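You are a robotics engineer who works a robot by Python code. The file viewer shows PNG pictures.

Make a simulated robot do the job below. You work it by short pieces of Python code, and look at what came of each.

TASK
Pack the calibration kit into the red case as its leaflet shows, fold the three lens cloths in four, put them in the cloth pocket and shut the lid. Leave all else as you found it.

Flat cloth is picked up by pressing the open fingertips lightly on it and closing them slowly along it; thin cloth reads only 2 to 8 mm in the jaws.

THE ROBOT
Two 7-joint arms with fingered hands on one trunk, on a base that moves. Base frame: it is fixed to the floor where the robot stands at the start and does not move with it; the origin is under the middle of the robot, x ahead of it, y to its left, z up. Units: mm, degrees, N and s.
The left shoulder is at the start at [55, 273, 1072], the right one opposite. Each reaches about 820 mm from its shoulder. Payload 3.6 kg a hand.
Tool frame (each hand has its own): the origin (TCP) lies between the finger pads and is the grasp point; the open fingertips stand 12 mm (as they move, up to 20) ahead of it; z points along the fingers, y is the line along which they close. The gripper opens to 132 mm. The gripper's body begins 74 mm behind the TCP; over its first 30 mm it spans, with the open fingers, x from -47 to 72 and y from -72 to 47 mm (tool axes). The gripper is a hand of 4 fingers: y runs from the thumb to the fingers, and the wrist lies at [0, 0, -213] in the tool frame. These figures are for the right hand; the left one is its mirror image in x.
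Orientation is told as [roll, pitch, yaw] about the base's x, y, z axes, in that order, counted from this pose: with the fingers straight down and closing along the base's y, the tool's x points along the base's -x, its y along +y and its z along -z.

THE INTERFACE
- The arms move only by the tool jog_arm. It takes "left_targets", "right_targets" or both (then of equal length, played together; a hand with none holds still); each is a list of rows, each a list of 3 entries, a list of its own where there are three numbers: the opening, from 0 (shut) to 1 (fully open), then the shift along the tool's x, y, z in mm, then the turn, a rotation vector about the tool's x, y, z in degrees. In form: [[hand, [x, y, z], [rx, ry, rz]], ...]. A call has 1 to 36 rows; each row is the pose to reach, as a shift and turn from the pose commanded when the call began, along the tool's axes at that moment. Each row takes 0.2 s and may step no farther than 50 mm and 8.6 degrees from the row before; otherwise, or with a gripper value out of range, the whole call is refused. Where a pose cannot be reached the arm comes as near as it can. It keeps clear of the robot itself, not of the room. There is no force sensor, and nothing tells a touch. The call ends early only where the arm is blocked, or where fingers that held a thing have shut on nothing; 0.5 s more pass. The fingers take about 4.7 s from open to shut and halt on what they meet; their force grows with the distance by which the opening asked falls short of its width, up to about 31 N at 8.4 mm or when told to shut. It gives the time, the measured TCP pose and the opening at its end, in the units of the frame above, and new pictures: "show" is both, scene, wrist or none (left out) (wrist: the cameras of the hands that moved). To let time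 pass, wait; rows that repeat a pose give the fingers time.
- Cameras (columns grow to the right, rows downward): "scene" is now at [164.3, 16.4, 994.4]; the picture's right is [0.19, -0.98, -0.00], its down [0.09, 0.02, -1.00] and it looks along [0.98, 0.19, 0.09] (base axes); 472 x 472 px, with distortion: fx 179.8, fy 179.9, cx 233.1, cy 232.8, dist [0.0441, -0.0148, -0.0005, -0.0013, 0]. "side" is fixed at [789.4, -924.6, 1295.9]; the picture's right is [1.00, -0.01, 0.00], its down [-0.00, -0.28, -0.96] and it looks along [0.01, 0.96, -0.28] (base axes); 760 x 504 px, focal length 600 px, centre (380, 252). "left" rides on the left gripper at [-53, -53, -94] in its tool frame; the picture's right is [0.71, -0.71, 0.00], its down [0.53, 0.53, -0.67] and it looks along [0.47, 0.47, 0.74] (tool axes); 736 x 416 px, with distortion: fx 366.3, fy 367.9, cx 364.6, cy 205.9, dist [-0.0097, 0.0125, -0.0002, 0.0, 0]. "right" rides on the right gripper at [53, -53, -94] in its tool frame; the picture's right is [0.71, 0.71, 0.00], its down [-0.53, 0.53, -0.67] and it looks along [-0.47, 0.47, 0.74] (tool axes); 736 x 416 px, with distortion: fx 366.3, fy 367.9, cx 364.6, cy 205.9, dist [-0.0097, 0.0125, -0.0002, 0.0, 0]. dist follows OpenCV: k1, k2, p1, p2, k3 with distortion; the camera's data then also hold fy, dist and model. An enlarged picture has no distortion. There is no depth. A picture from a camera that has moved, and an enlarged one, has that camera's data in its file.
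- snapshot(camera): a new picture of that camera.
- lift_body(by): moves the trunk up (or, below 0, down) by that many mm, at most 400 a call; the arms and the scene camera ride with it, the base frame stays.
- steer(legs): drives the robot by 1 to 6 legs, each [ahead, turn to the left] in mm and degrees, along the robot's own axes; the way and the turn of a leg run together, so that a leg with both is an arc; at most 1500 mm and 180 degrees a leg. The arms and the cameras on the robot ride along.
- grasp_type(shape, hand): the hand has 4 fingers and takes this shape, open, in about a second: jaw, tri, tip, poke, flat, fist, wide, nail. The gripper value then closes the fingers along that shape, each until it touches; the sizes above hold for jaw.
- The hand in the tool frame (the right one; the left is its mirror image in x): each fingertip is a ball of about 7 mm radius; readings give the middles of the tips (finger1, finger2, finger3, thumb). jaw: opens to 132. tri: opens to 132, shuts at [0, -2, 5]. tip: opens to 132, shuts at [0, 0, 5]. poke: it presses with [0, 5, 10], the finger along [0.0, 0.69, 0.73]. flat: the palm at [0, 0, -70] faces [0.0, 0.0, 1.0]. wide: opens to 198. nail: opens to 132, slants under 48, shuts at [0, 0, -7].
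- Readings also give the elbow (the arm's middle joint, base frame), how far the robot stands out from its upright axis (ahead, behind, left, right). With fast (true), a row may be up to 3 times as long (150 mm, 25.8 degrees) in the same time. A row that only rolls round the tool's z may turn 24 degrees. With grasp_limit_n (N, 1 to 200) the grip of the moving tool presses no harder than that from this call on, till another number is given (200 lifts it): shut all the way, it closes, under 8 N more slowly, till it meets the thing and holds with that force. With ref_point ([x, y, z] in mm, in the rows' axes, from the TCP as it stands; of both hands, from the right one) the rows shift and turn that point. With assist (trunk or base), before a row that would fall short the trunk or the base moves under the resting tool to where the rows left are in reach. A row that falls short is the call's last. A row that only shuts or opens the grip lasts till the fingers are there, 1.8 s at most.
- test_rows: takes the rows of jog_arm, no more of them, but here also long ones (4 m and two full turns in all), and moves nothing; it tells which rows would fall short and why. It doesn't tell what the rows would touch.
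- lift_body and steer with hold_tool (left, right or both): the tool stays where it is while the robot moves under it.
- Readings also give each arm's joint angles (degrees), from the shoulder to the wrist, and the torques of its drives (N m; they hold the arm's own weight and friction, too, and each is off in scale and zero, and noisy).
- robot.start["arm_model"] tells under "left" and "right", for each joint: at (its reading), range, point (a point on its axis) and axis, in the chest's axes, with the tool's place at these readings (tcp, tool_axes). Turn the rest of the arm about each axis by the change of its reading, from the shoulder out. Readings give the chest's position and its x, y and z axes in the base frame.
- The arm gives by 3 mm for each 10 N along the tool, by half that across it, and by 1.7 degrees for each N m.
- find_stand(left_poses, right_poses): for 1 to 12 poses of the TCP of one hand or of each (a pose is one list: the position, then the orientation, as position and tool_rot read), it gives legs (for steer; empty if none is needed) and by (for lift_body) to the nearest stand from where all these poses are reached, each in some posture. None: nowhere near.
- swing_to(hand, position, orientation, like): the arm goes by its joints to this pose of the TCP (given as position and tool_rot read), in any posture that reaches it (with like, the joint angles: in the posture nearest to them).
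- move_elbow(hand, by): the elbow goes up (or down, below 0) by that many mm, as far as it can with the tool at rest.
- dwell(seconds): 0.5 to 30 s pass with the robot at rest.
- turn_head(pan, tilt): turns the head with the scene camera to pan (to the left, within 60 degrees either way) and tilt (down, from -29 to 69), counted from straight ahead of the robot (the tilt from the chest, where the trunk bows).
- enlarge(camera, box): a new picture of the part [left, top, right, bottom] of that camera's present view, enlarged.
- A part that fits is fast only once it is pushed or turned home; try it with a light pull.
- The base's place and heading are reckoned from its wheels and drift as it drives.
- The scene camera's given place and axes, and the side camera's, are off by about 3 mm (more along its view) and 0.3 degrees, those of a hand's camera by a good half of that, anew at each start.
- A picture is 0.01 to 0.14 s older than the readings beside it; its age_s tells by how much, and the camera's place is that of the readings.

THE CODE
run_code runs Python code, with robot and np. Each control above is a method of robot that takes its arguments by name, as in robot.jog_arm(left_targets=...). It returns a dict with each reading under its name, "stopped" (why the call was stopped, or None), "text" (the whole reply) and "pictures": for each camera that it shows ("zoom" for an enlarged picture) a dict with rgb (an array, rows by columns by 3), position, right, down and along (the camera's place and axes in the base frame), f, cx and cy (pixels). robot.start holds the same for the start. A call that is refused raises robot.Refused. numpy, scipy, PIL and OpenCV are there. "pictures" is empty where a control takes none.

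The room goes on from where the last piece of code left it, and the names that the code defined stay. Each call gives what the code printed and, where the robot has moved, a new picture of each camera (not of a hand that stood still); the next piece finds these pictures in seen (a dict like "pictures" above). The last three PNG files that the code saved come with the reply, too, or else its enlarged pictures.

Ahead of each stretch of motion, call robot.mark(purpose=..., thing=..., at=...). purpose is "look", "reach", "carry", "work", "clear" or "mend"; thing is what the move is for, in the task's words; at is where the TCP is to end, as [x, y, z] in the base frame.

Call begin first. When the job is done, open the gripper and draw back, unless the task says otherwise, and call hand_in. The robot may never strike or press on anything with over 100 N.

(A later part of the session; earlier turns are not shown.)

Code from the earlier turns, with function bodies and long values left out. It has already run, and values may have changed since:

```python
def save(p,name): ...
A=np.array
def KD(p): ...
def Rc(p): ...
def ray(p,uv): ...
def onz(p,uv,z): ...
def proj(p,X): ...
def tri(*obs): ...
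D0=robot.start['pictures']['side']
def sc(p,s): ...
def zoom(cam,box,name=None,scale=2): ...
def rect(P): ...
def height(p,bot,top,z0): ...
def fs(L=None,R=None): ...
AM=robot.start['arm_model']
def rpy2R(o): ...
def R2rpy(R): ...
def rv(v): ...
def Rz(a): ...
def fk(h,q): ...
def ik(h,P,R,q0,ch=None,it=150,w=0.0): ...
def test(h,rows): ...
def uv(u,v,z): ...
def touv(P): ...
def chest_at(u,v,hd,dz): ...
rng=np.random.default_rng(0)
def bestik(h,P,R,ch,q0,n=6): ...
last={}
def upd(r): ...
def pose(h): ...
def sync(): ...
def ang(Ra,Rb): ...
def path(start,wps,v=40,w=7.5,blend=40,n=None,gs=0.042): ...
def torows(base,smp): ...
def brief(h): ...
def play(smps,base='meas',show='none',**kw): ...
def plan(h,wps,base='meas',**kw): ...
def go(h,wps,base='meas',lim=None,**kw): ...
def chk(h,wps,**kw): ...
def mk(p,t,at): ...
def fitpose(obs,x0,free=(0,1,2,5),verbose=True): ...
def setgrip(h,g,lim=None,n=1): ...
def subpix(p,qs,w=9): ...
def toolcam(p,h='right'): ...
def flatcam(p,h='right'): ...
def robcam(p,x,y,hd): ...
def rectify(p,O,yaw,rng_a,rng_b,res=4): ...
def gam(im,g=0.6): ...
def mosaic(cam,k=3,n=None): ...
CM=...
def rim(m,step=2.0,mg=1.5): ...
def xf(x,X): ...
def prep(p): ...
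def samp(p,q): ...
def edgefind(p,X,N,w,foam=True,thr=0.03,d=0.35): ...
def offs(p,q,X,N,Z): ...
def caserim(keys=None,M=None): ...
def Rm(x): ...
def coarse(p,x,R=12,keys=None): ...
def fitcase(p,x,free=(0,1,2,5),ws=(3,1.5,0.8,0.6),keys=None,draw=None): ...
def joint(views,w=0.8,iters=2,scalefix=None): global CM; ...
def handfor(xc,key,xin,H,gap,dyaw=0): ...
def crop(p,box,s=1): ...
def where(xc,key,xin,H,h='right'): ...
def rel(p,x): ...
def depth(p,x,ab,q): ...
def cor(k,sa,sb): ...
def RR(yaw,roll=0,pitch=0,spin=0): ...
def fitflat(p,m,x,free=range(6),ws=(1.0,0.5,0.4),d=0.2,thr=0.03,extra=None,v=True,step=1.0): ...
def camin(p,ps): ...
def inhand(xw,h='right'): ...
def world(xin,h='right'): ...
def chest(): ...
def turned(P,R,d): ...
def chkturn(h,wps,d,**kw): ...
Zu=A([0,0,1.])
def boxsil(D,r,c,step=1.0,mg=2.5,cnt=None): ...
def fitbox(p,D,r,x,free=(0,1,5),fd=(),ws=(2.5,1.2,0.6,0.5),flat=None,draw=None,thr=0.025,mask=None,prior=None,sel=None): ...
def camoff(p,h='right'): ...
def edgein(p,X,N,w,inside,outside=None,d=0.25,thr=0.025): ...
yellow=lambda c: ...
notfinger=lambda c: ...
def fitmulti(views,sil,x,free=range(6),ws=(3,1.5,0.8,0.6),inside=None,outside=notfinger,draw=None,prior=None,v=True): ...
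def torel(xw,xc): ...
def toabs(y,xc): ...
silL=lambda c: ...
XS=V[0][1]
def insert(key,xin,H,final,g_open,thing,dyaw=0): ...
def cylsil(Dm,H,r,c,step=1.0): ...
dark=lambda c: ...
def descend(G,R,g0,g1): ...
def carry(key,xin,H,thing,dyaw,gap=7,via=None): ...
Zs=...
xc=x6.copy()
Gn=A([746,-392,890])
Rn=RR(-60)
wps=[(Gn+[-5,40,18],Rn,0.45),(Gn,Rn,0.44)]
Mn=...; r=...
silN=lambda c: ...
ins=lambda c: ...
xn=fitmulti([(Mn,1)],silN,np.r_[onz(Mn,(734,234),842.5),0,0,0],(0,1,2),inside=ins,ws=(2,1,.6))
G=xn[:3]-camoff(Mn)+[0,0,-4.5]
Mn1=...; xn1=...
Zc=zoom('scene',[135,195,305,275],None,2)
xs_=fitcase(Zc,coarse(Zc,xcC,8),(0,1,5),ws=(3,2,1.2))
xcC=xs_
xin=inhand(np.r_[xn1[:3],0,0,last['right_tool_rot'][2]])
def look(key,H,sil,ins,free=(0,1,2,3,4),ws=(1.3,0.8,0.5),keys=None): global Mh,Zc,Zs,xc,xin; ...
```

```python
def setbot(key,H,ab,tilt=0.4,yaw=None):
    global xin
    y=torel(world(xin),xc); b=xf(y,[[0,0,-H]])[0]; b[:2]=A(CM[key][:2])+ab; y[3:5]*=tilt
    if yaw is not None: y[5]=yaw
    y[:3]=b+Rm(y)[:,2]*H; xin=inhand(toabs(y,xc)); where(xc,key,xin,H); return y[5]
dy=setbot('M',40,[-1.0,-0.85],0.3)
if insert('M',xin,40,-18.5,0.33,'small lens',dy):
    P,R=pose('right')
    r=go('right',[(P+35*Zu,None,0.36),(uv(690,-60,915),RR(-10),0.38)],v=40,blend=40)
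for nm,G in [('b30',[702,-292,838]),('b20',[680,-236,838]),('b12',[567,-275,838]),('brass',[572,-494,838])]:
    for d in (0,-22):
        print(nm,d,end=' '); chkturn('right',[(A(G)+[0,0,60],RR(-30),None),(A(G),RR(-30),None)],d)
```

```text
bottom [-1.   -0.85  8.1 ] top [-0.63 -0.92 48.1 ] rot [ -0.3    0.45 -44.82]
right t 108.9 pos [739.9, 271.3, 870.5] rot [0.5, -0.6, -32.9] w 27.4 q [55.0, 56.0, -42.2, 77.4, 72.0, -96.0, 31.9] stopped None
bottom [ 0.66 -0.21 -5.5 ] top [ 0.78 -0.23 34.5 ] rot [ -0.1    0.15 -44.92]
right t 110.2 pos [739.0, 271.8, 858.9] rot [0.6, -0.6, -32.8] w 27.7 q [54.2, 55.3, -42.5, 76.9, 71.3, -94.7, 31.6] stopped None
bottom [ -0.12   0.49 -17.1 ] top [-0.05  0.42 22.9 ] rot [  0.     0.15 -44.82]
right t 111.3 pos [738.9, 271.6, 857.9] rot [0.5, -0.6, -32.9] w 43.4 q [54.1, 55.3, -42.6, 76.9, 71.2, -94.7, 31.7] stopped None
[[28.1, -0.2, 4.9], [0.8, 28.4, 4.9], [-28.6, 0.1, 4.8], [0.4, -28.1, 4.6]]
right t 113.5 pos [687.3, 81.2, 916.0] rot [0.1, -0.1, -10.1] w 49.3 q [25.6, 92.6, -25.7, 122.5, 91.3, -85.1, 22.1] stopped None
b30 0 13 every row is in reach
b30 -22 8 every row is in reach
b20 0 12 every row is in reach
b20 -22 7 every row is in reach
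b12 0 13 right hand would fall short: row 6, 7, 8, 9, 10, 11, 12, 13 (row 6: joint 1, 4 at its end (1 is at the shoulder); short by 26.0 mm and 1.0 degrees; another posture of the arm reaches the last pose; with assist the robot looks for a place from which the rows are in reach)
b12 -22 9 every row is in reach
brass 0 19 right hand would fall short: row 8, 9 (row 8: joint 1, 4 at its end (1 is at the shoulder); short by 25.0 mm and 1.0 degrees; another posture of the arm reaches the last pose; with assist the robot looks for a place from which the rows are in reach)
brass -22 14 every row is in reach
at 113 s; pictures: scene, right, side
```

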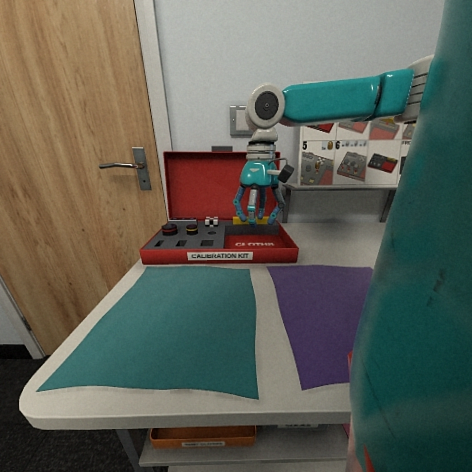

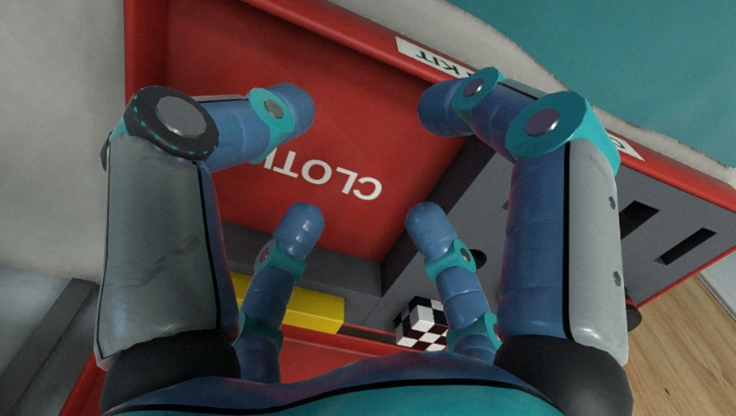

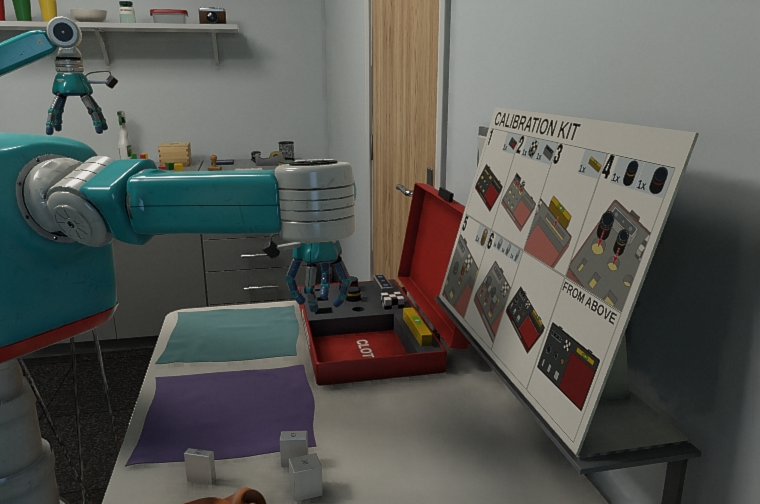

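```python
def base(): x,y,h=last['robot x, y, heading']; return x,y,h
def moved(P,R,ahead,d):
    "today's pose that equals P,R after the base has gone ahead and then turned by d"
    x,y,h=base(); f=Rz(h)@A([1.,0,0]); C=A([x,y,0])+38*f
    return Rz(-d)@(A(P,float)-C-ahead*f)+C,Rz(-d)@R
def chkmove(h,wps,ahead,d,**kw): return chk(h,[(*moved(p,R,ahead,d),g) for p,R,g in wps],**kw)
B=A([572,-494,838.])
for yaw in(-60,-90,-20):
    chk('right',[([750,-200,915],RR(-40),None),([700,-430,905],RR(yaw),None),(B+[0,0,60],RR(yaw),None),(B,RR(yaw),None)],blend=60)
for ah in(-60,-120,-180):
    G=A([567,-275,838.]);print(ah,end=' ');chkmove('right',[(G+[120,100,70],RR(-10),None),(G+[0,0,60],RR(-11),None),(G,RR(-11),None)],ah,0)
ch=chest(); print(ch[0]+ch[1]@A(AM['right']['point'][1]))
for yaw in (-60,-100,-20): print(bestik('right',B,RR(yaw),ch,A([55.8,137.8,-135.0,98.4,143.6,-31.3,-41.3])))
```

```text
21 every row is in reach
21 every row is in reach
21 every row is in reach
-60 13 right hand would fall short: row 10, 11, 12, 13 (row 10: joint 1, 4 at its end (1 is at the shoulder); short by 36.0 mm and 0.0 degrees; another posture of the arm reaches the last pose; with assist the robot looks for a place from which the rows are in reach)
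-120 12 right hand would fall short: row 9, 10, 11, 12 (row 9: joint 2, 4 at its end (1 is at the shoulder); short by 25.0 mm and 0.0 degrees; another posture of the arm reaches the last pose; with assist the robot looks for a place from which the rows are in reach)
-180 11 every row is in reach
[ 411.81 -114.09 1162.64]
(array([  55.1 ,  145.  , -145.  ,  109.16,  162.  ,  -21.13,  -85.07]), np.float64(155.75431757265963), np.float64(2.0))
(array([  55.1 ,  145.  , -145.  ,  109.16,  162.  ,  -21.13,  -45.07]), np.float64(155.7830137936893), np.float64(2.0))
(array([  55.1 ,  145.  , -145.  ,  109.15,  162.  ,  -21.13, -125.07]), np.float64(155.71891740646757), np.float64(2.0))
at 113 s; pictures: scene, side
```

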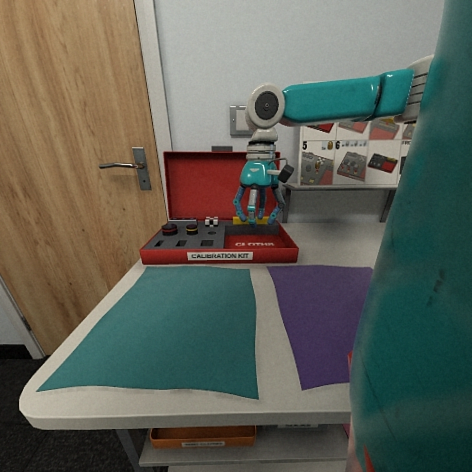

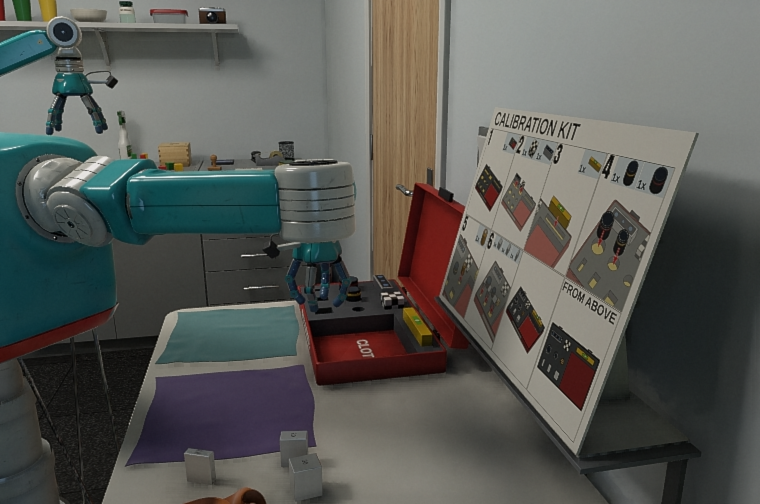

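```python
def family(h,P,R,ch=None,n=150):
    ch=ch or chest(); rg=A(AM[h]['range']); out=[]
    for i in range(n):
        q,e=ik(h,P,R,rng.uniform(rg[:,0],rg[:,1]),ch,it=50)
        if e<1: out.append((q,ch[0]+ch[1]@fk(h,q)[2][3]))
    out.sort(key=lambda t:t[0][0]); return out
for nm,P in (('via',[750,-200,915]),('via2',[700,-430,905]),('brass',B)):
    F=family('right',A(P,float),RR(-60)); print(nm,len(F))
    for q,e in F[::max(1,len(F)//12)]: print('  ',q.round(0),e.round(0))
s=plan('right',[([750,-200,915],RR(-40),None),([700,-430,905],RR(-60),None),(B+[0,0,60],RR(-60),None),(B,RR(-60),None)],blend=60)
print(robot.test_rows(right_targets=torows(pose('right'),s)))
```

```text
via 68
   [-64.  64.  60. 120.  87. -90.  25.] [ 560. -418. 1128.]
   [ -42.   53.   59.  120.   76. -112.   21.] [ 560. -392. 1025.]
   [ -41.   53.   59.  120.   76. -113.   21.] [ 560. -391. 1022.]
   [ 11. 144. -76. 122. -36.  29. 170.] [ 592. -240. 1367.]
   [  43.  142.  -93.  122.  -62.   43. -170.] [ 575. -313. 1329.]
   [  44.  142.  -93.  122.  -63.   44. -170.] [ 574. -315. 1327.]
   [  62.   30.  102.  122.  -75. -113. -105.] [ 653.   51. 1022.]
   [ 62.  30. 102. 122. 105. 113.  75.] [ 653.   51. 1022.]
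   [ 62.  30. 102. 122. 105. 113.  75.] [ 653.   51. 1022.]
   [  66.   31.  104.  122.  -77. -109. -106.] [ 656.   60. 1042.]
   [  71.   32.  107.  122.  -80. -103. -107.] [ 659.   68. 1067.]
   [ 84.  37. 112. 121.  93.  87.  71.] [ 666.   77. 1142.]
   [ 111.   50.  120.  121. -101.  -57. -106.] [ 664.   32. 1278.]
   [ 158.   71.  116.  119. -162.  -21.  -59.] [ 631. -145. 1386.]
via2 77
   [ -64.   34.   75.  105. -104.  103.  160.] [ 417. -450. 1059.]
   [ -64.   34.   75.  105. -104.  103.  160.] [ 417. -450. 1059.]
   [ -64.   34.   75.  105.   76. -103.  -20.] [ 417. -450. 1059.]
   [ -55.   32.   81.  105. -112.  113.  156.] [ 429. -433. 1015.]
   [ -44.  131.  -88.  105. -120.  -50. -120.] [ 673. -200. 1291.]
   [ -13.  132. -107.  105. -136.  -41. -110.] [ 644. -231. 1321.]
   [  15.  137. -122.  104.   18.   34.   89.] [ 603. -272. 1340.]
   [  15.  137. -122.  104. -162.  -34.  -91.] [ 602. -272. 1340.]
   [  33.   59.  128.  103.  -69. -113. -126.] [ 703. -160. 1015.]
   [  37.   62.  129.  103.  -72. -109. -128.] [ 711. -153. 1033.]
   [ 65.  77. 128. 102.  89.  83.  48.] [ 729. -144. 1153.]
   [ 123.   91.  100.  100. -114.  -54. -125.] [ 693. -190. 1279.]
   [168.  89.  72. 100.  47.  39.  68.] [ 651. -236. 1328.]
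brass 60
   [ -64.    9.   77.  109.   67. -100.  -41.] [ 297. -413. 1013.]
   [ -64.    9.   77.  109.   67. -100.  -41.] [ 297. -413. 1013.]
   [-64. 111. -77. 109.  81.  51.  28.] [ 670. -287. 1228.]
   [ -64.    9.   77.  109.   67. -100.  -41.] [ 297. -413. 1013.]
   [ -56.    8.   85.  109.   60. -108.  -45.] [ 310. -396.  976.]
   [ -51.    7.   91.  109. -124.  113.  131.] [ 322. -384.  953.]
   [ -21.  111. -121.  108.   78.   51.   28.] [ 670. -286. 1228.]
   [ 73. 111. 145. 103.  77.  51.  28.] [ 667. -285. 1228.]
   [  73.  111.  145.  103. -104.  -51. -152.] [ 667. -286. 1228.]
   [110. 111. 109. 101.  78.  51.  29.] [ 667. -285. 1227.]
   [ 147.  111.   71.  101.  -99.  -51. -152.] [ 667. -285. 1227.]
   [168. 111.  51. 102.  82.  52.  28.] [ 667. -285. 1227.]
{'stopped': None, 'text': 'every row is in reach\nright fingertips at the last pose, as now bent (base frame): [[557.0, -466.0, 833.0], [599.0, -479.0, 832.0], [589.0, -522.0, 833.0], [546.0, -510.0, 833.0]]', 'every row is in reach': '', 'right fingertips at the last pose, as now bent (base frame)': [[557.0, -466.0, 833.0], [599.0, -479.0, 832.0], [589.0, -522.0, 833.0], [546.0, -510.0, 833.0]], 'pictures': {}}
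at 113 s; pictures: scene, side
```

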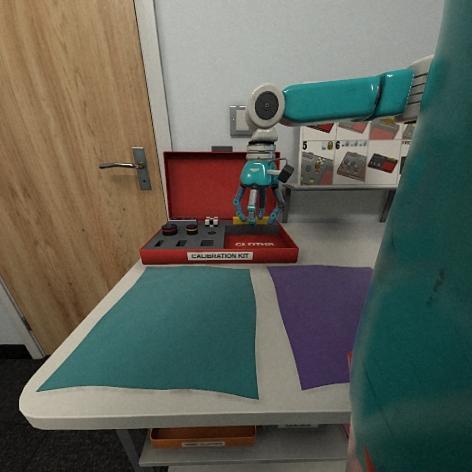

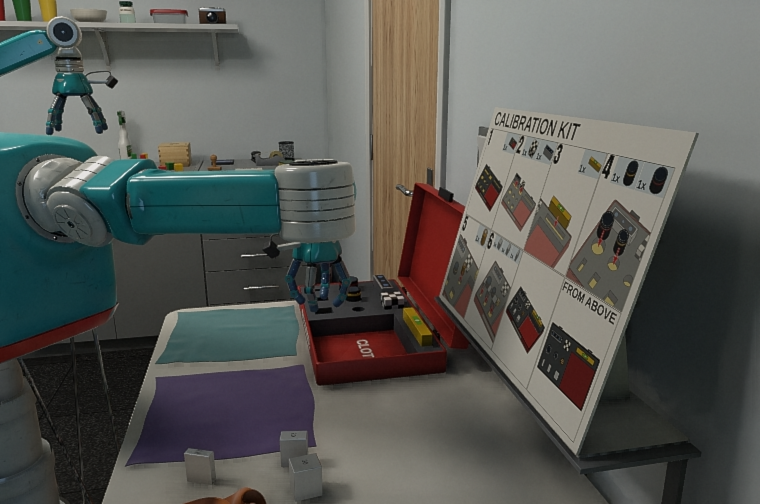

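```python
mk('reach','brass piece',B)
Rn=RR(-90)
wps=[([750,-200,918],RR(-40),0.38),([700,-430,912],RR(-75),0.4),(B+[0,0,60],Rn,0.4)]
if chk('right',wps+[(B,Rn,None)],blend=80,v=40):
    r=go('right',wps,v=40,blend=80); print(last['right_elbow'])
    Mn=mosaic('right',2); save(Mn,'a.png')
```

```text
21 right hand would fall short: row 15, 16, 17, 18, 19, 20, 21 (row 15: joint 2, 5 at its end (1 is at the shoulder); short by 12.0 mm and 2.0 degrees; another posture of the arm reaches the last pose; with assist the robot looks for a place from which the rows are in reach)
at 113 s; pictures: scene, side
```

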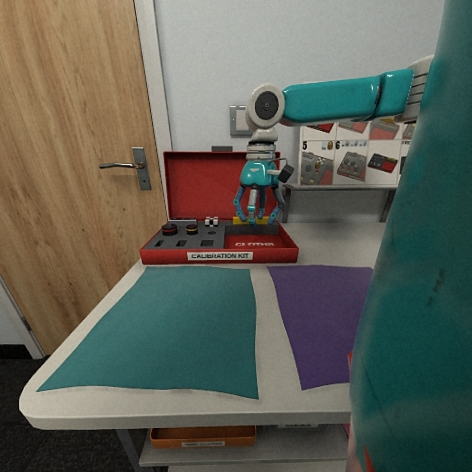

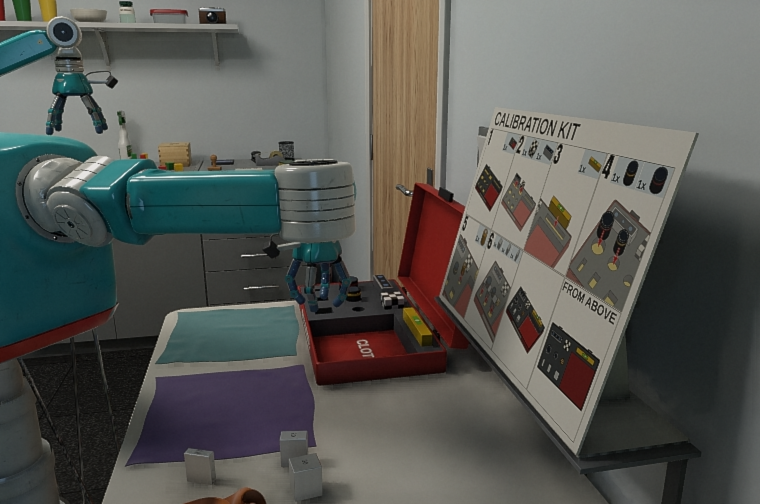

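```python
Sp=xf(xc,[[CM['S'][0],CM['S'][1],50]])[0]
def trip(v1,v2,yaw):
    out=plan('right',[(v1,RR(-40),0.38),(v2,RR(yaw),0.4),(B+[0,0,60],RR(yaw),0.4)],blend=60,v=40)
    rest=[(B+[0,0,30],RR(yaw),.4),(B,RR(yaw),.4),(B+[0,0,60],RR(yaw),0),(A(v2),RR(yaw),0),(A(v1),RR(-40),0),(Sp,RR(-33),0)]
    print(v1,v2,yaw,len(out),robot.test_rows(right_targets=torows(pose('right'),out+rest))['text'].split('\n')[0][:200]); return out
for v1,v2 in [([750,-200,915],[700,-430,905]),([720,-180,915],[660,-400,905]),([700,-150,915],[680,-400,905])]:
    for yaw in(-60,-90): trip(v1,v2,yaw)
```

```text
[750, -200, 915] [700, -430, 905] -60 19 right hand would fall short: row 15, 16, 17, 18, 19, 20, 21, 22, 23, 25 (row 15: joint 2, 5 at its end (1 is at the shoulder); short by 11.0 mm and 0.0 degrees; another posture of the arm reaches the 
[750, -200, 915] [700, -430, 905] -90 20 right hand would fall short: row 16, 17, 18, 19, 20, 21, 22, 23, 24 (row 16: joint 2, 5 at its end (1 is at the shoulder); short by 11.0 mm and 1.0 degrees; another posture of the arm reaches the last
[720, -180, 915] [660, -400, 905] -60 18 right hand would fall short: row 9, 10, 11, 12, 13, 14, 15, 16, 17, 18, 19, 20, 21, 22, 23 (row 9: joint 2 at its end (1 is at the shoulder); short by 18.0 mm and 2.0 degrees; another posture of the a
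[720, -180, 915] [660, -400, 905] -90 19 right hand would fall short: row 9, 10, 11, 12, 13, 14, 15, 16, 17, 18, 19, 20, 21, 22, 23, 24 (row 9: joint 2 at its end (1 is at the shoulder); short by 11.0 mm and 2.0 degrees; another posture of t
[700, -150, 915] [680, -400, 905] -60 18 right hand would fall short: row 8, 9, 10, 11, 12, 13, 14, 15, 16, 17, 18, 19, 20, 21, 22, 23, 24 (row 8: joint 2 at its end (1 is at the shoulder); short by 7.0 mm and 0.0 degrees; another posture of
[700, -150, 915] [680, -400, 905] -90 19 right hand would fall short: row 9, 10, 11, 12, 13, 14, 15, 16, 17, 18, 19, 20, 21, 22, 23, 24, 25 (row 9: joint 2 at its end (1 is at the shoulder); short by 29.0 mm and 6.0 degrees; another posture
at 113 s; pictures: scene, side
```

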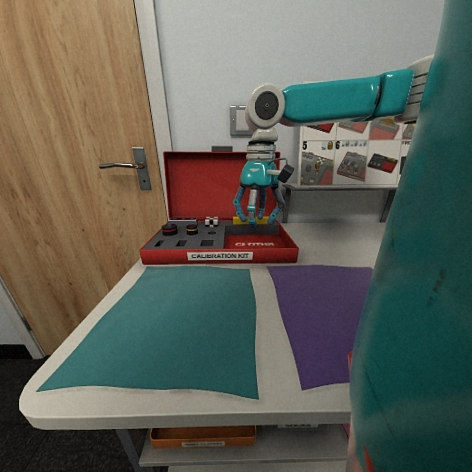

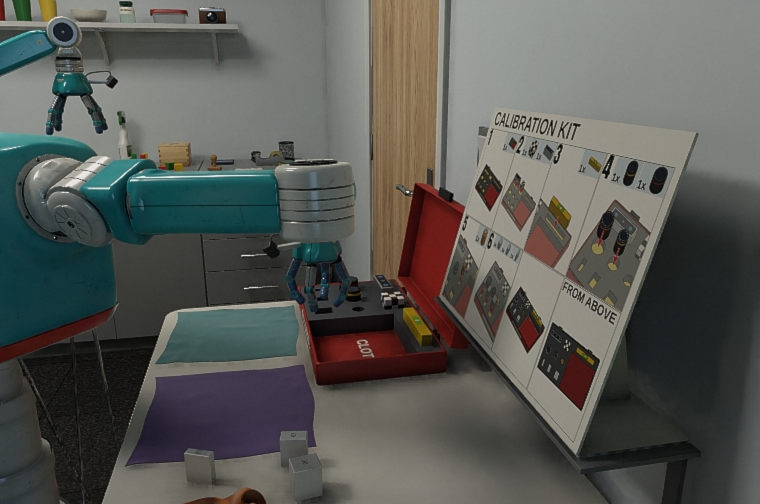

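```python
ok=chkmove('right',[(B+[60,60,75],RR(-50),None),(B+[0,0,60],RR(-60),None),(B,RR(-60),None)],-45,-32)
if ok:
    r=upd(robot.steer(legs=[[-45,0],[0,-32]])); sync(); print(r['stopped'],last['robot x, y, heading']); brief('right')
    Zc=zoom('scene',[300,190,440,330],'a.png',2)
```

```text
11 every row is in reach
None [118.1, -47.6, 31.8]
right t 116.2 pos [638.0, -236.9, 914.9] rot [0.1, -0.1, -41.7] w 49.3 q [25.6, 92.5, -25.8, 122.4, 91.2, -85.1, 22.0] stopped None
at 116 s; pictures: scene, right, left, side, a.png
```

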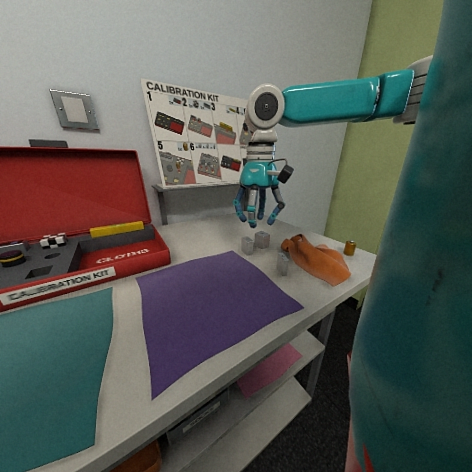

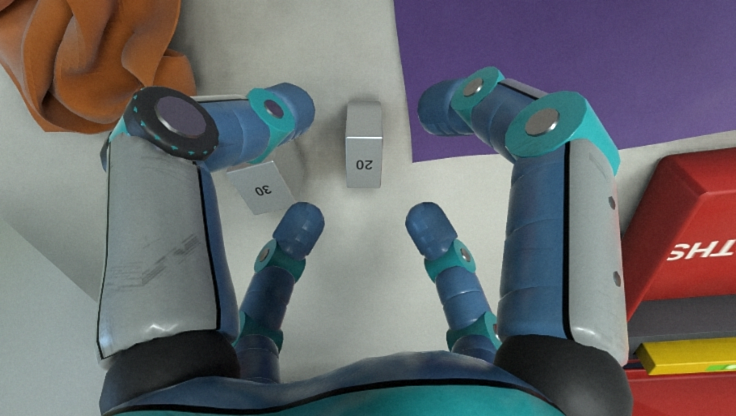

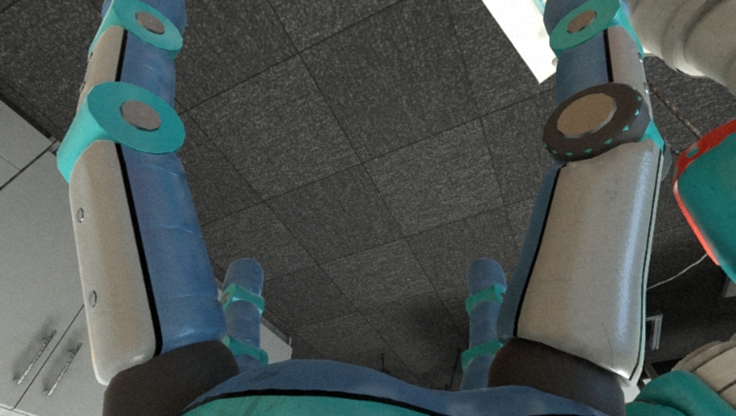

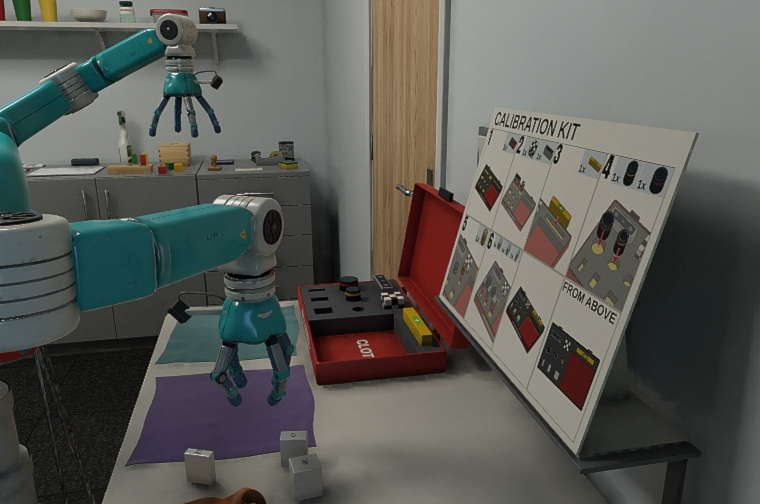

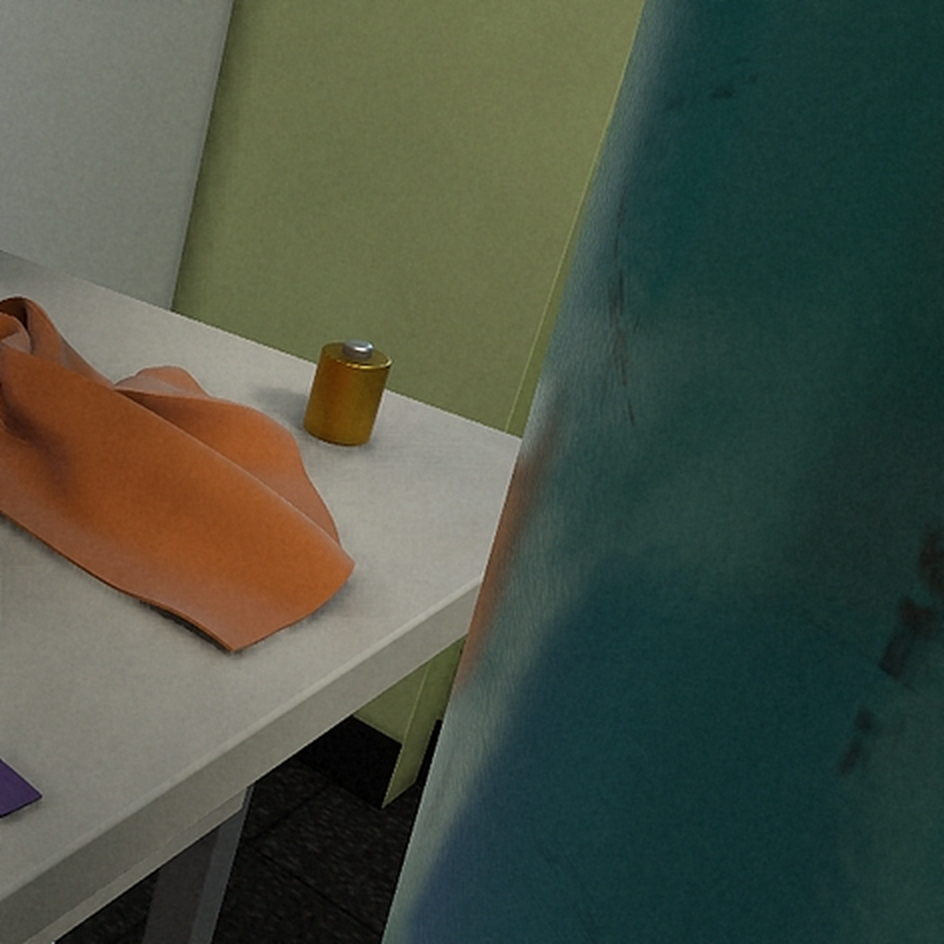

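```python
Mblk=mosaic('right',2)
a,b=onz(Zc,(303,428),803.5),onz(Zc,(371,436),803.5); B=(a+b)/2; print(B,np.linalg.norm(a-b),height(Zc,(337,432),(356,356),803.5),height(Zc,(337,432),(359,346),803.5))
B[2]=835; Rn=RR(-70)
mk('reach','brass piece',B)
wps=[(B+[30,70,72],RR(-60),0.38),(B+[0,0,55],Rn,0.38)]
if chk('right',wps+[(B,Rn,None)],blend=60,v=36):
    r=go('right',wps,v=36,blend=60); print(last['right_elbow'])
    Mn=mosaic('right',2); save(Mn,'a.png')
```

```text
[ 574.05 -491.2   803.5 ] 24.636927579444553 (array([ 574.  , -491.26,  803.5 ]), np.float64(33.93440673029306)) (array([ 574.  , -491.26,  803.5 ]), np.float64(38.31652326457197))
11 every row is in reach
right t 119.2 pos [574.1, -490.4, 890.0] rot [0.0, 0.0, -70.0] w 49.3 q [16.4, 136.0, -73.4, 119.0, 129.1, -32.6, -14.2] stopped None
[402.1, -485.8, 1336.8]
at 119 s; pictures: scene, right, side, a.png
```

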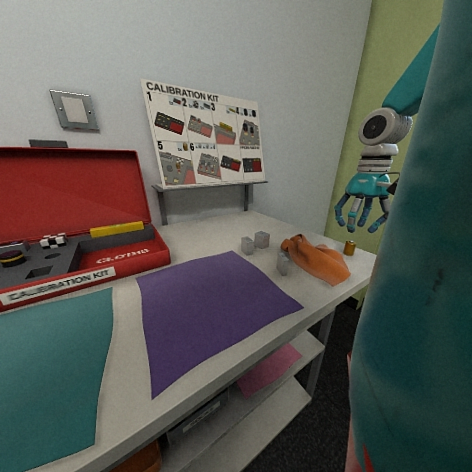

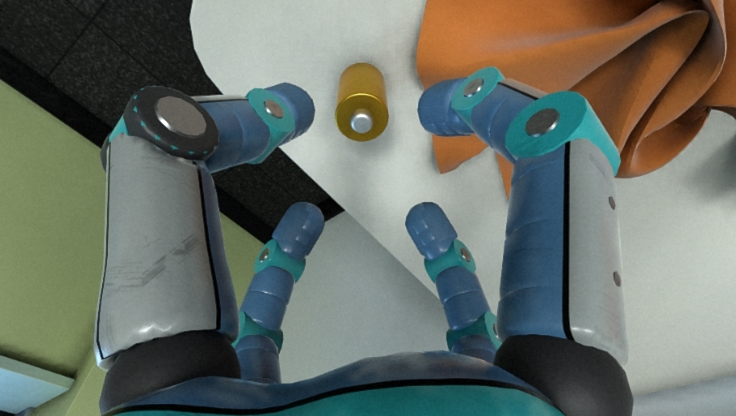

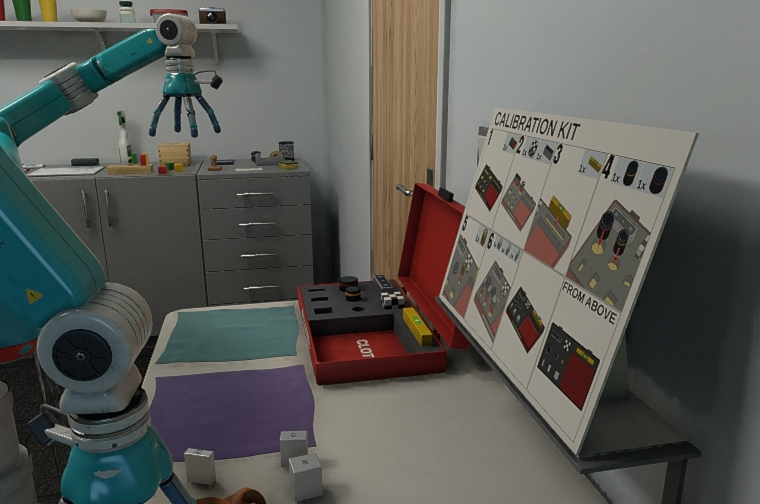

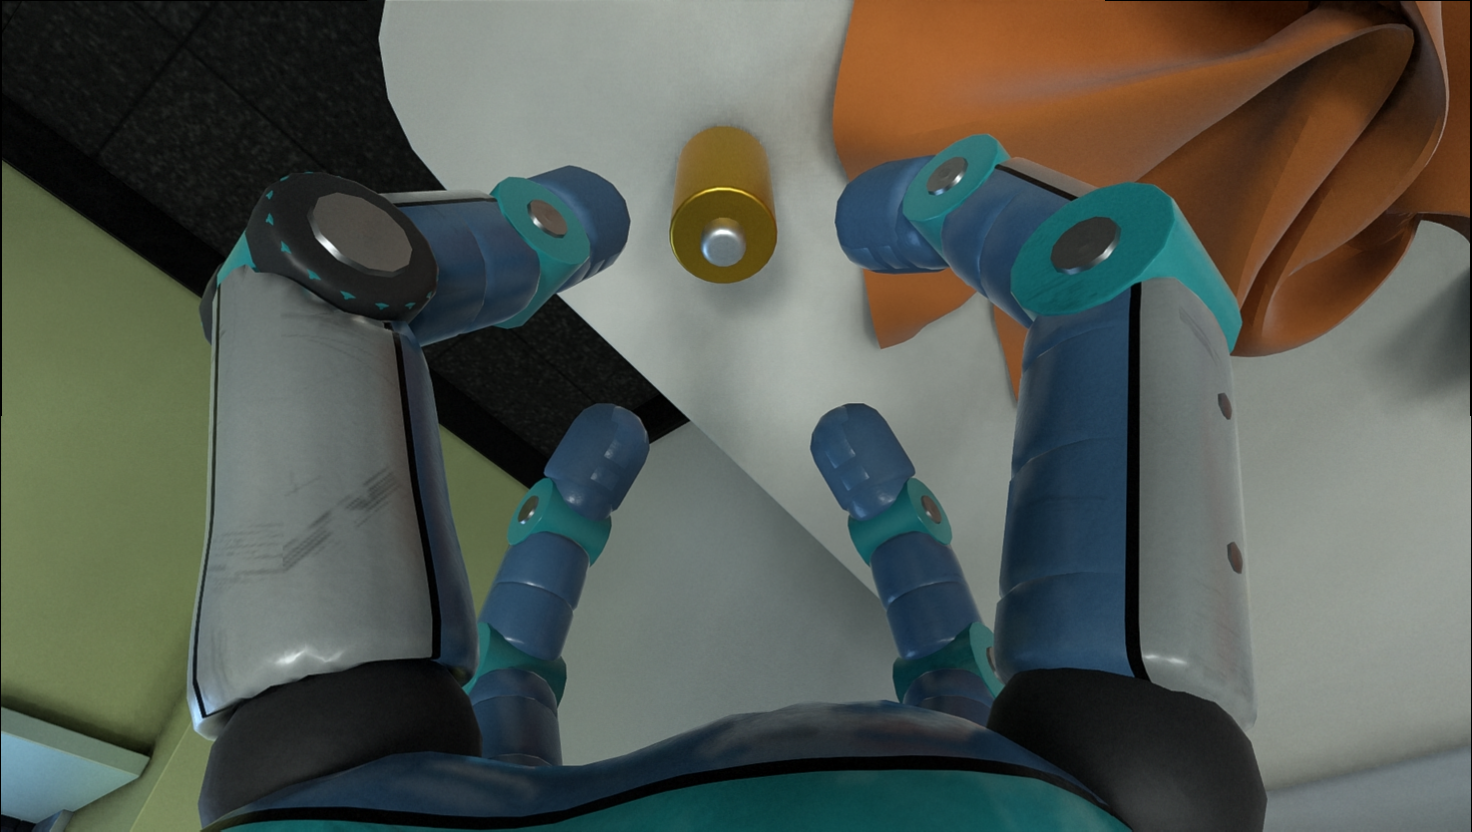

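```python
brass=lambda c:(c[...,0]>1.7*c[...,2])&(c[...,1]>0.55*c[...,0])
for H in (34,35,36):
    xn=fitmulti([(Mn,1)],lambda c:cylsil(24,H,0.8,c,0.6),np.r_[onz(Mn,(723,235),838),0,0,0],(0,1,2),inside=brass,ws=(2,1,.6))
HB=35; silN=lambda c:cylsil(24,HB,0.8,c,0.6)
xn=fitmulti([(Mn,1)],silN,xn,(0,1,2),inside=brass,ws=(2,1,.6))
G=xn[:3]-camoff(Mn)+[0,0,-2.5]; print(G,camoff(Mn))
if abs(xn[2]-838)<4 and descend(G,Rn,0.33,0.30):
    Mn1=mosaic('right',2); print(inhand(xn-np.r_[camoff(Mn1),0,0,0]))
    for H in (34,35,36): xn1=fitmulti([(Mn1,1)],lambda c:cylsil(24,H,0.8,c,0.6),xn,(0,1,2),inside=brass,ws=(2,1,.6))
    xn1=fitmulti([(Mn1,1)],silN,xn,(0,1,2),inside=brass,ws=(2,1,.6),draw='b.png'); print(inhand(xn1-np.r_[camoff(Mn1),0,0,0]))
```

```text
fit [ 578.63 -492.81  835.33    0.      0.      0.  ] [(156, 214, 0.1)]
fit [ 578.29 -492.65  835.86    0.      0.      0.  ] [(182, 216, 0.11)]
fit [ 578.83 -492.93  834.97    0.      0.      0.  ] [(199, 220, 0.1)]
fit [ 578.28 -492.65  835.88    0.      0.      0.  ] [(181, 216, 0.11)]
[ 578.65 -494.17  833.38] [-0.37  1.52  0.  ]
6 every row is in reach
right t 121.0 pos [578.7, -494.3, 832.8] rot [0.0, 0.0, -70.0] w 39.2 q [11.0, 126.6, -72.1, 115.4, 121.2, -26.7, -7.7] stopped None
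[[25.9, 0.1, 5.2], [0.5, 26.5, 5.2], [-26.5, 0.7, 5.1], [-0.3, -26.2, 5.4]]
[-0.29  0.16  2.98  0.    0.   70.  ]
fit [ 576.98 -492.09  837.77    0.      0.      0.  ] [(198, 214, 0.09)]
fit [ 577.59 -492.41  837.15    0.      0.      0.  ] [(203, 216, 0.05)]
fit [ 578.38 -492.68  836.31    0.      0.      0.  ] [(209, 220, 0.07)]
fit [ 577.59 -492.41  837.15    0.      0.      0.  ] [(203, 216, 0.05)]
[-0.75 -0.4   4.25  0.    0.   70.  ]
at 121 s; pictures: scene, right, side, b.png
```

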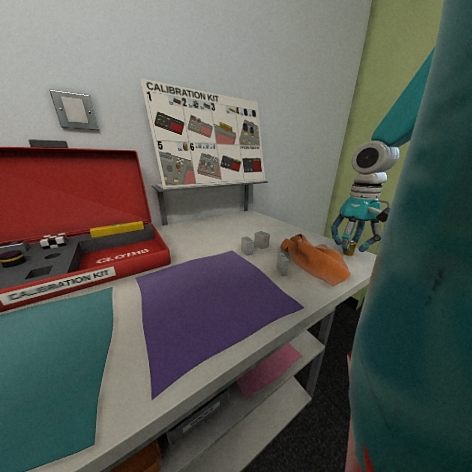

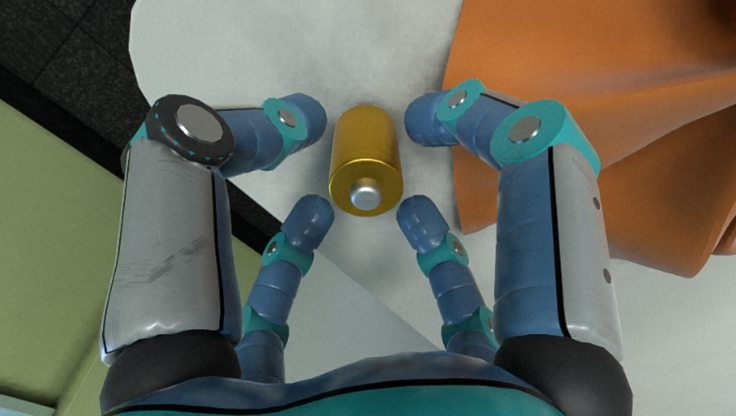

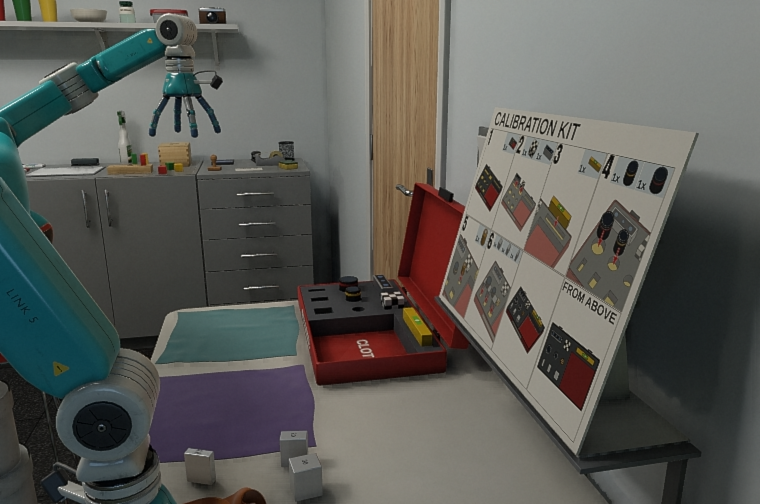

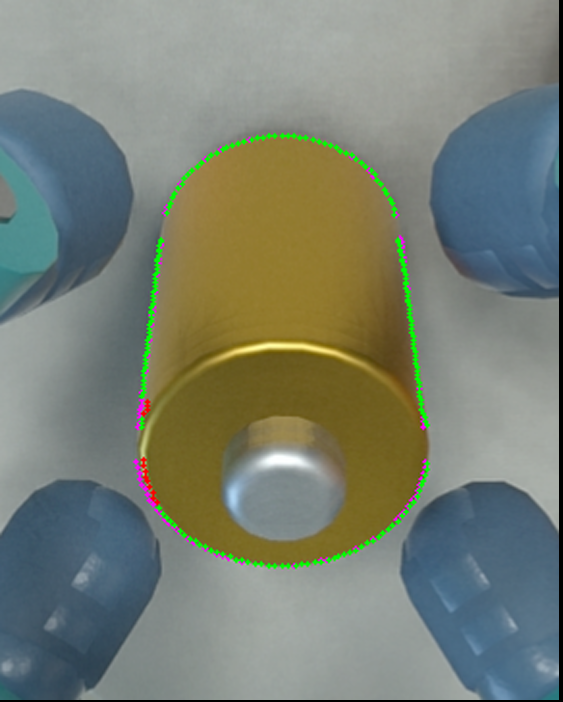

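```python
setgrip('right',0,15)
xin=inhand(np.r_[xn1[:3],0,0,last['right_tool_rot'][2]]); xin[:2]=[-0.3,0.6]
mk('carry','brass piece',[751,217,855])
P,R=pose('right')
wps=[(P+[0,0,80],None,None),([760,-160,915],RR(-65),None)]
if 16<last['right_grip_width']<25 and chk('right',wps,v=38,blend=60):
    r=go('right',wps,v=38,blend=60)
    r=upd(robot.steer(legs=[[0,32]])); sync(); print(r['stopped'],last['robot x, y, heading']); brief('right')
    Mh=mosaic('right',2); xc=fitcase(Mh,coarse(Mh,xc,14,keys=['S','b12','b20','b30','cloth']),keys=['S','b12','b20','b30','cloth'],draw='a.png')
```

```text
right t 122.4 pos [578.5, -494.4, 832.6] rot [0.0, 0.0, -70.0] w 19.3 q [11.0, 126.6, -72.1, 115.4, 121.2, -26.7, -7.7] stopped None
[[15.8, -0.3, 5.5], [0.1, 15.7, 5.1], [-16.4, 0.9, 4.8], [-0.1, -14.8, 5.3]]
15 every row is in reach
right t 125.9 pos [759.8, -160.2, 915.2] rot [0.0, -0.1, -65.2] w 19.0 q [49.8, 67.0, -35.8, 89.1, 78.7, -100.0, 33.7] stopped None
None [147.3, -62.4, 64.9]
right t 128.3 pos [740.4, 195.9, 915.2] rot [-0.1, -0.1, -31.8] w 19.0 q [49.9, 66.9, -35.8, 89.0, 78.7, -100.1, 33.3] stopped None
case [822.21 238.84 840.23   0.1   -0.2   12.  ] n 114 of 116 rms 0.108
at 128 s; pictures: scene, right, left, side, a.png
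```

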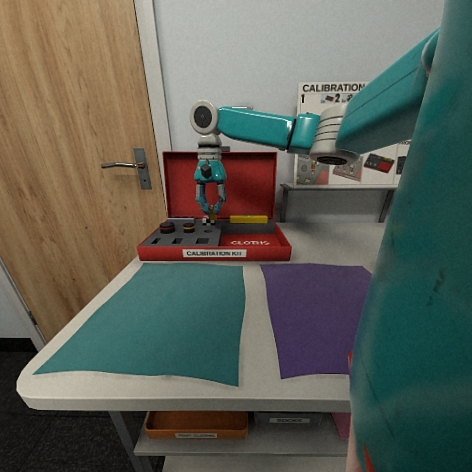

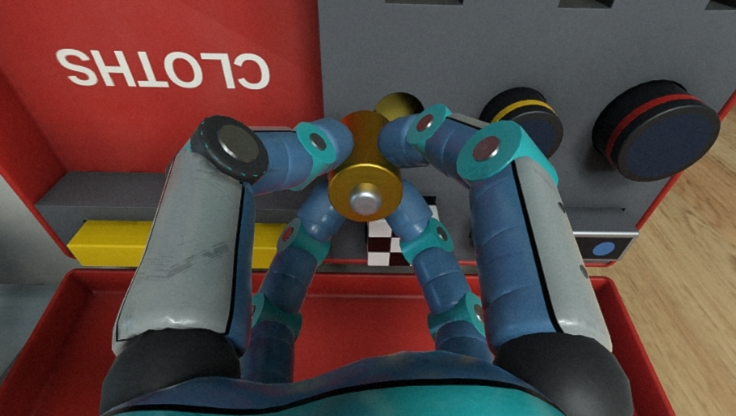

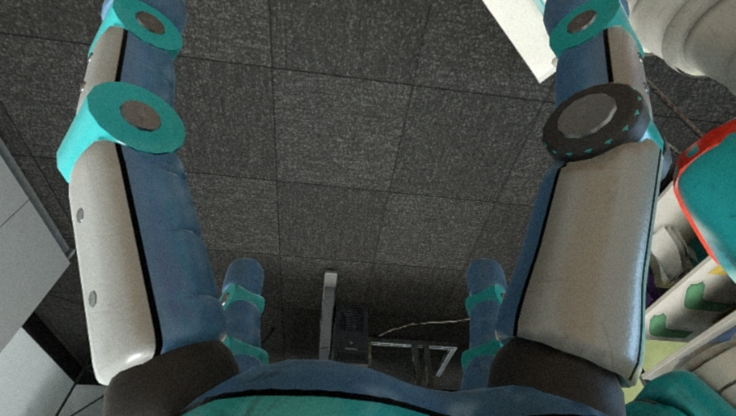

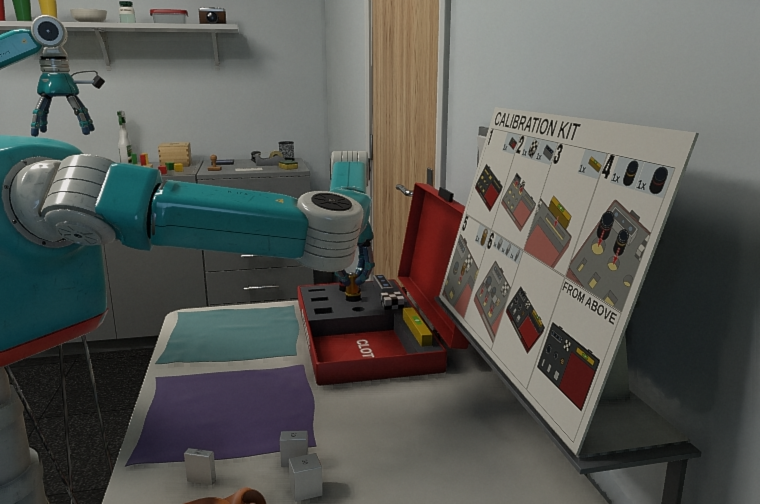

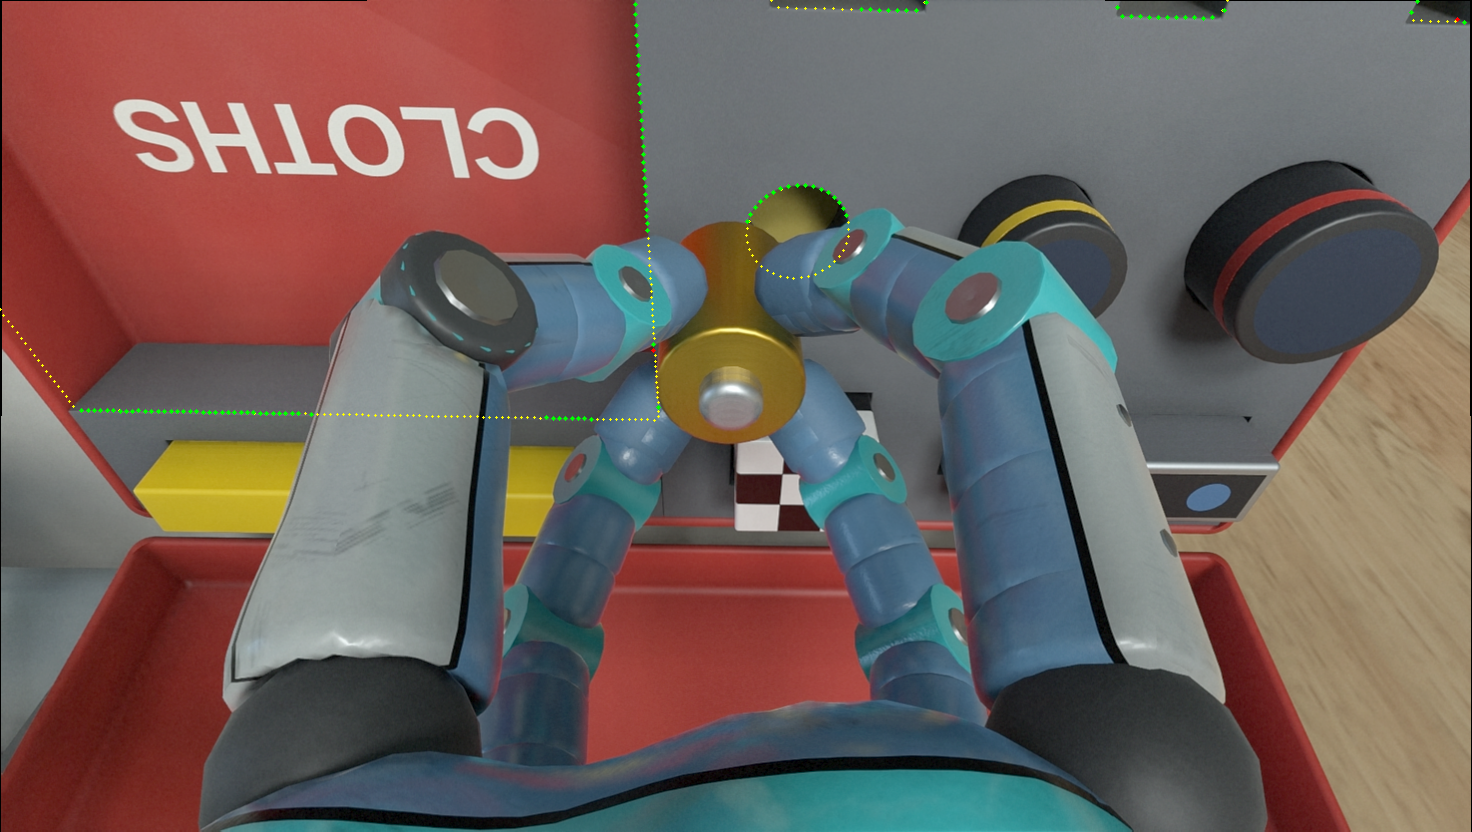

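```python
brs=lambda c:(c[...,0]>1.5*c[...,2])&(c[...,1]>0.4*c[...,0])
xw=fitmulti([(Mh,1)],silN,world(xin),(0,1,2),inside=brs,outside=lambda c:~((c[...,0]>1.5*c[...,2])&(c[...,1]>0.55*c[...,0])),ws=(1.5,0.8,.5)); xin=inhand(xw); print(xin)
P,R=handfor(xc,'S',xin,HB,5,-44)
r=go('right',[(P+[-1,-2,14],R,None),(P,R,None)],v=14,blend=16)
look('S',HB,silN,brs,free=(0,1,2),ws=(1.0,0.7,0.5),keys=['S','b12','b20','b30','cloth'])
```

```text
fit [741.08 197.55 919.94  -0.1   -0.1  -31.8 ] [(106, 109, 0.04)]
[-0.28  1.75  4.75  0.    0.    0.  ]
right t 130.7 pos [750.5, 215.5, 875.9] rot [0.5, -0.1, -31.7] w 19.0 q [49.6, 62.4, -38.3, 82.4, 74.5, -95.7, 29.9] stopped None
case [821.75 238.99 840.65   0.1   -0.2   12.11] n 86 of 86 rms 0.096
fit [751.47 217.42 879.58   0.5   -0.1  -31.7 ] [(101, 113, 0.1)]
bottom [ 0.29 -0.08  4.2 ] top [ 0.16 -0.2  39.2 ] rot [  0.29  -0.02 -43.81]
at 131 s; pictures: scene, right, side, a.png, c.png, b.png
```

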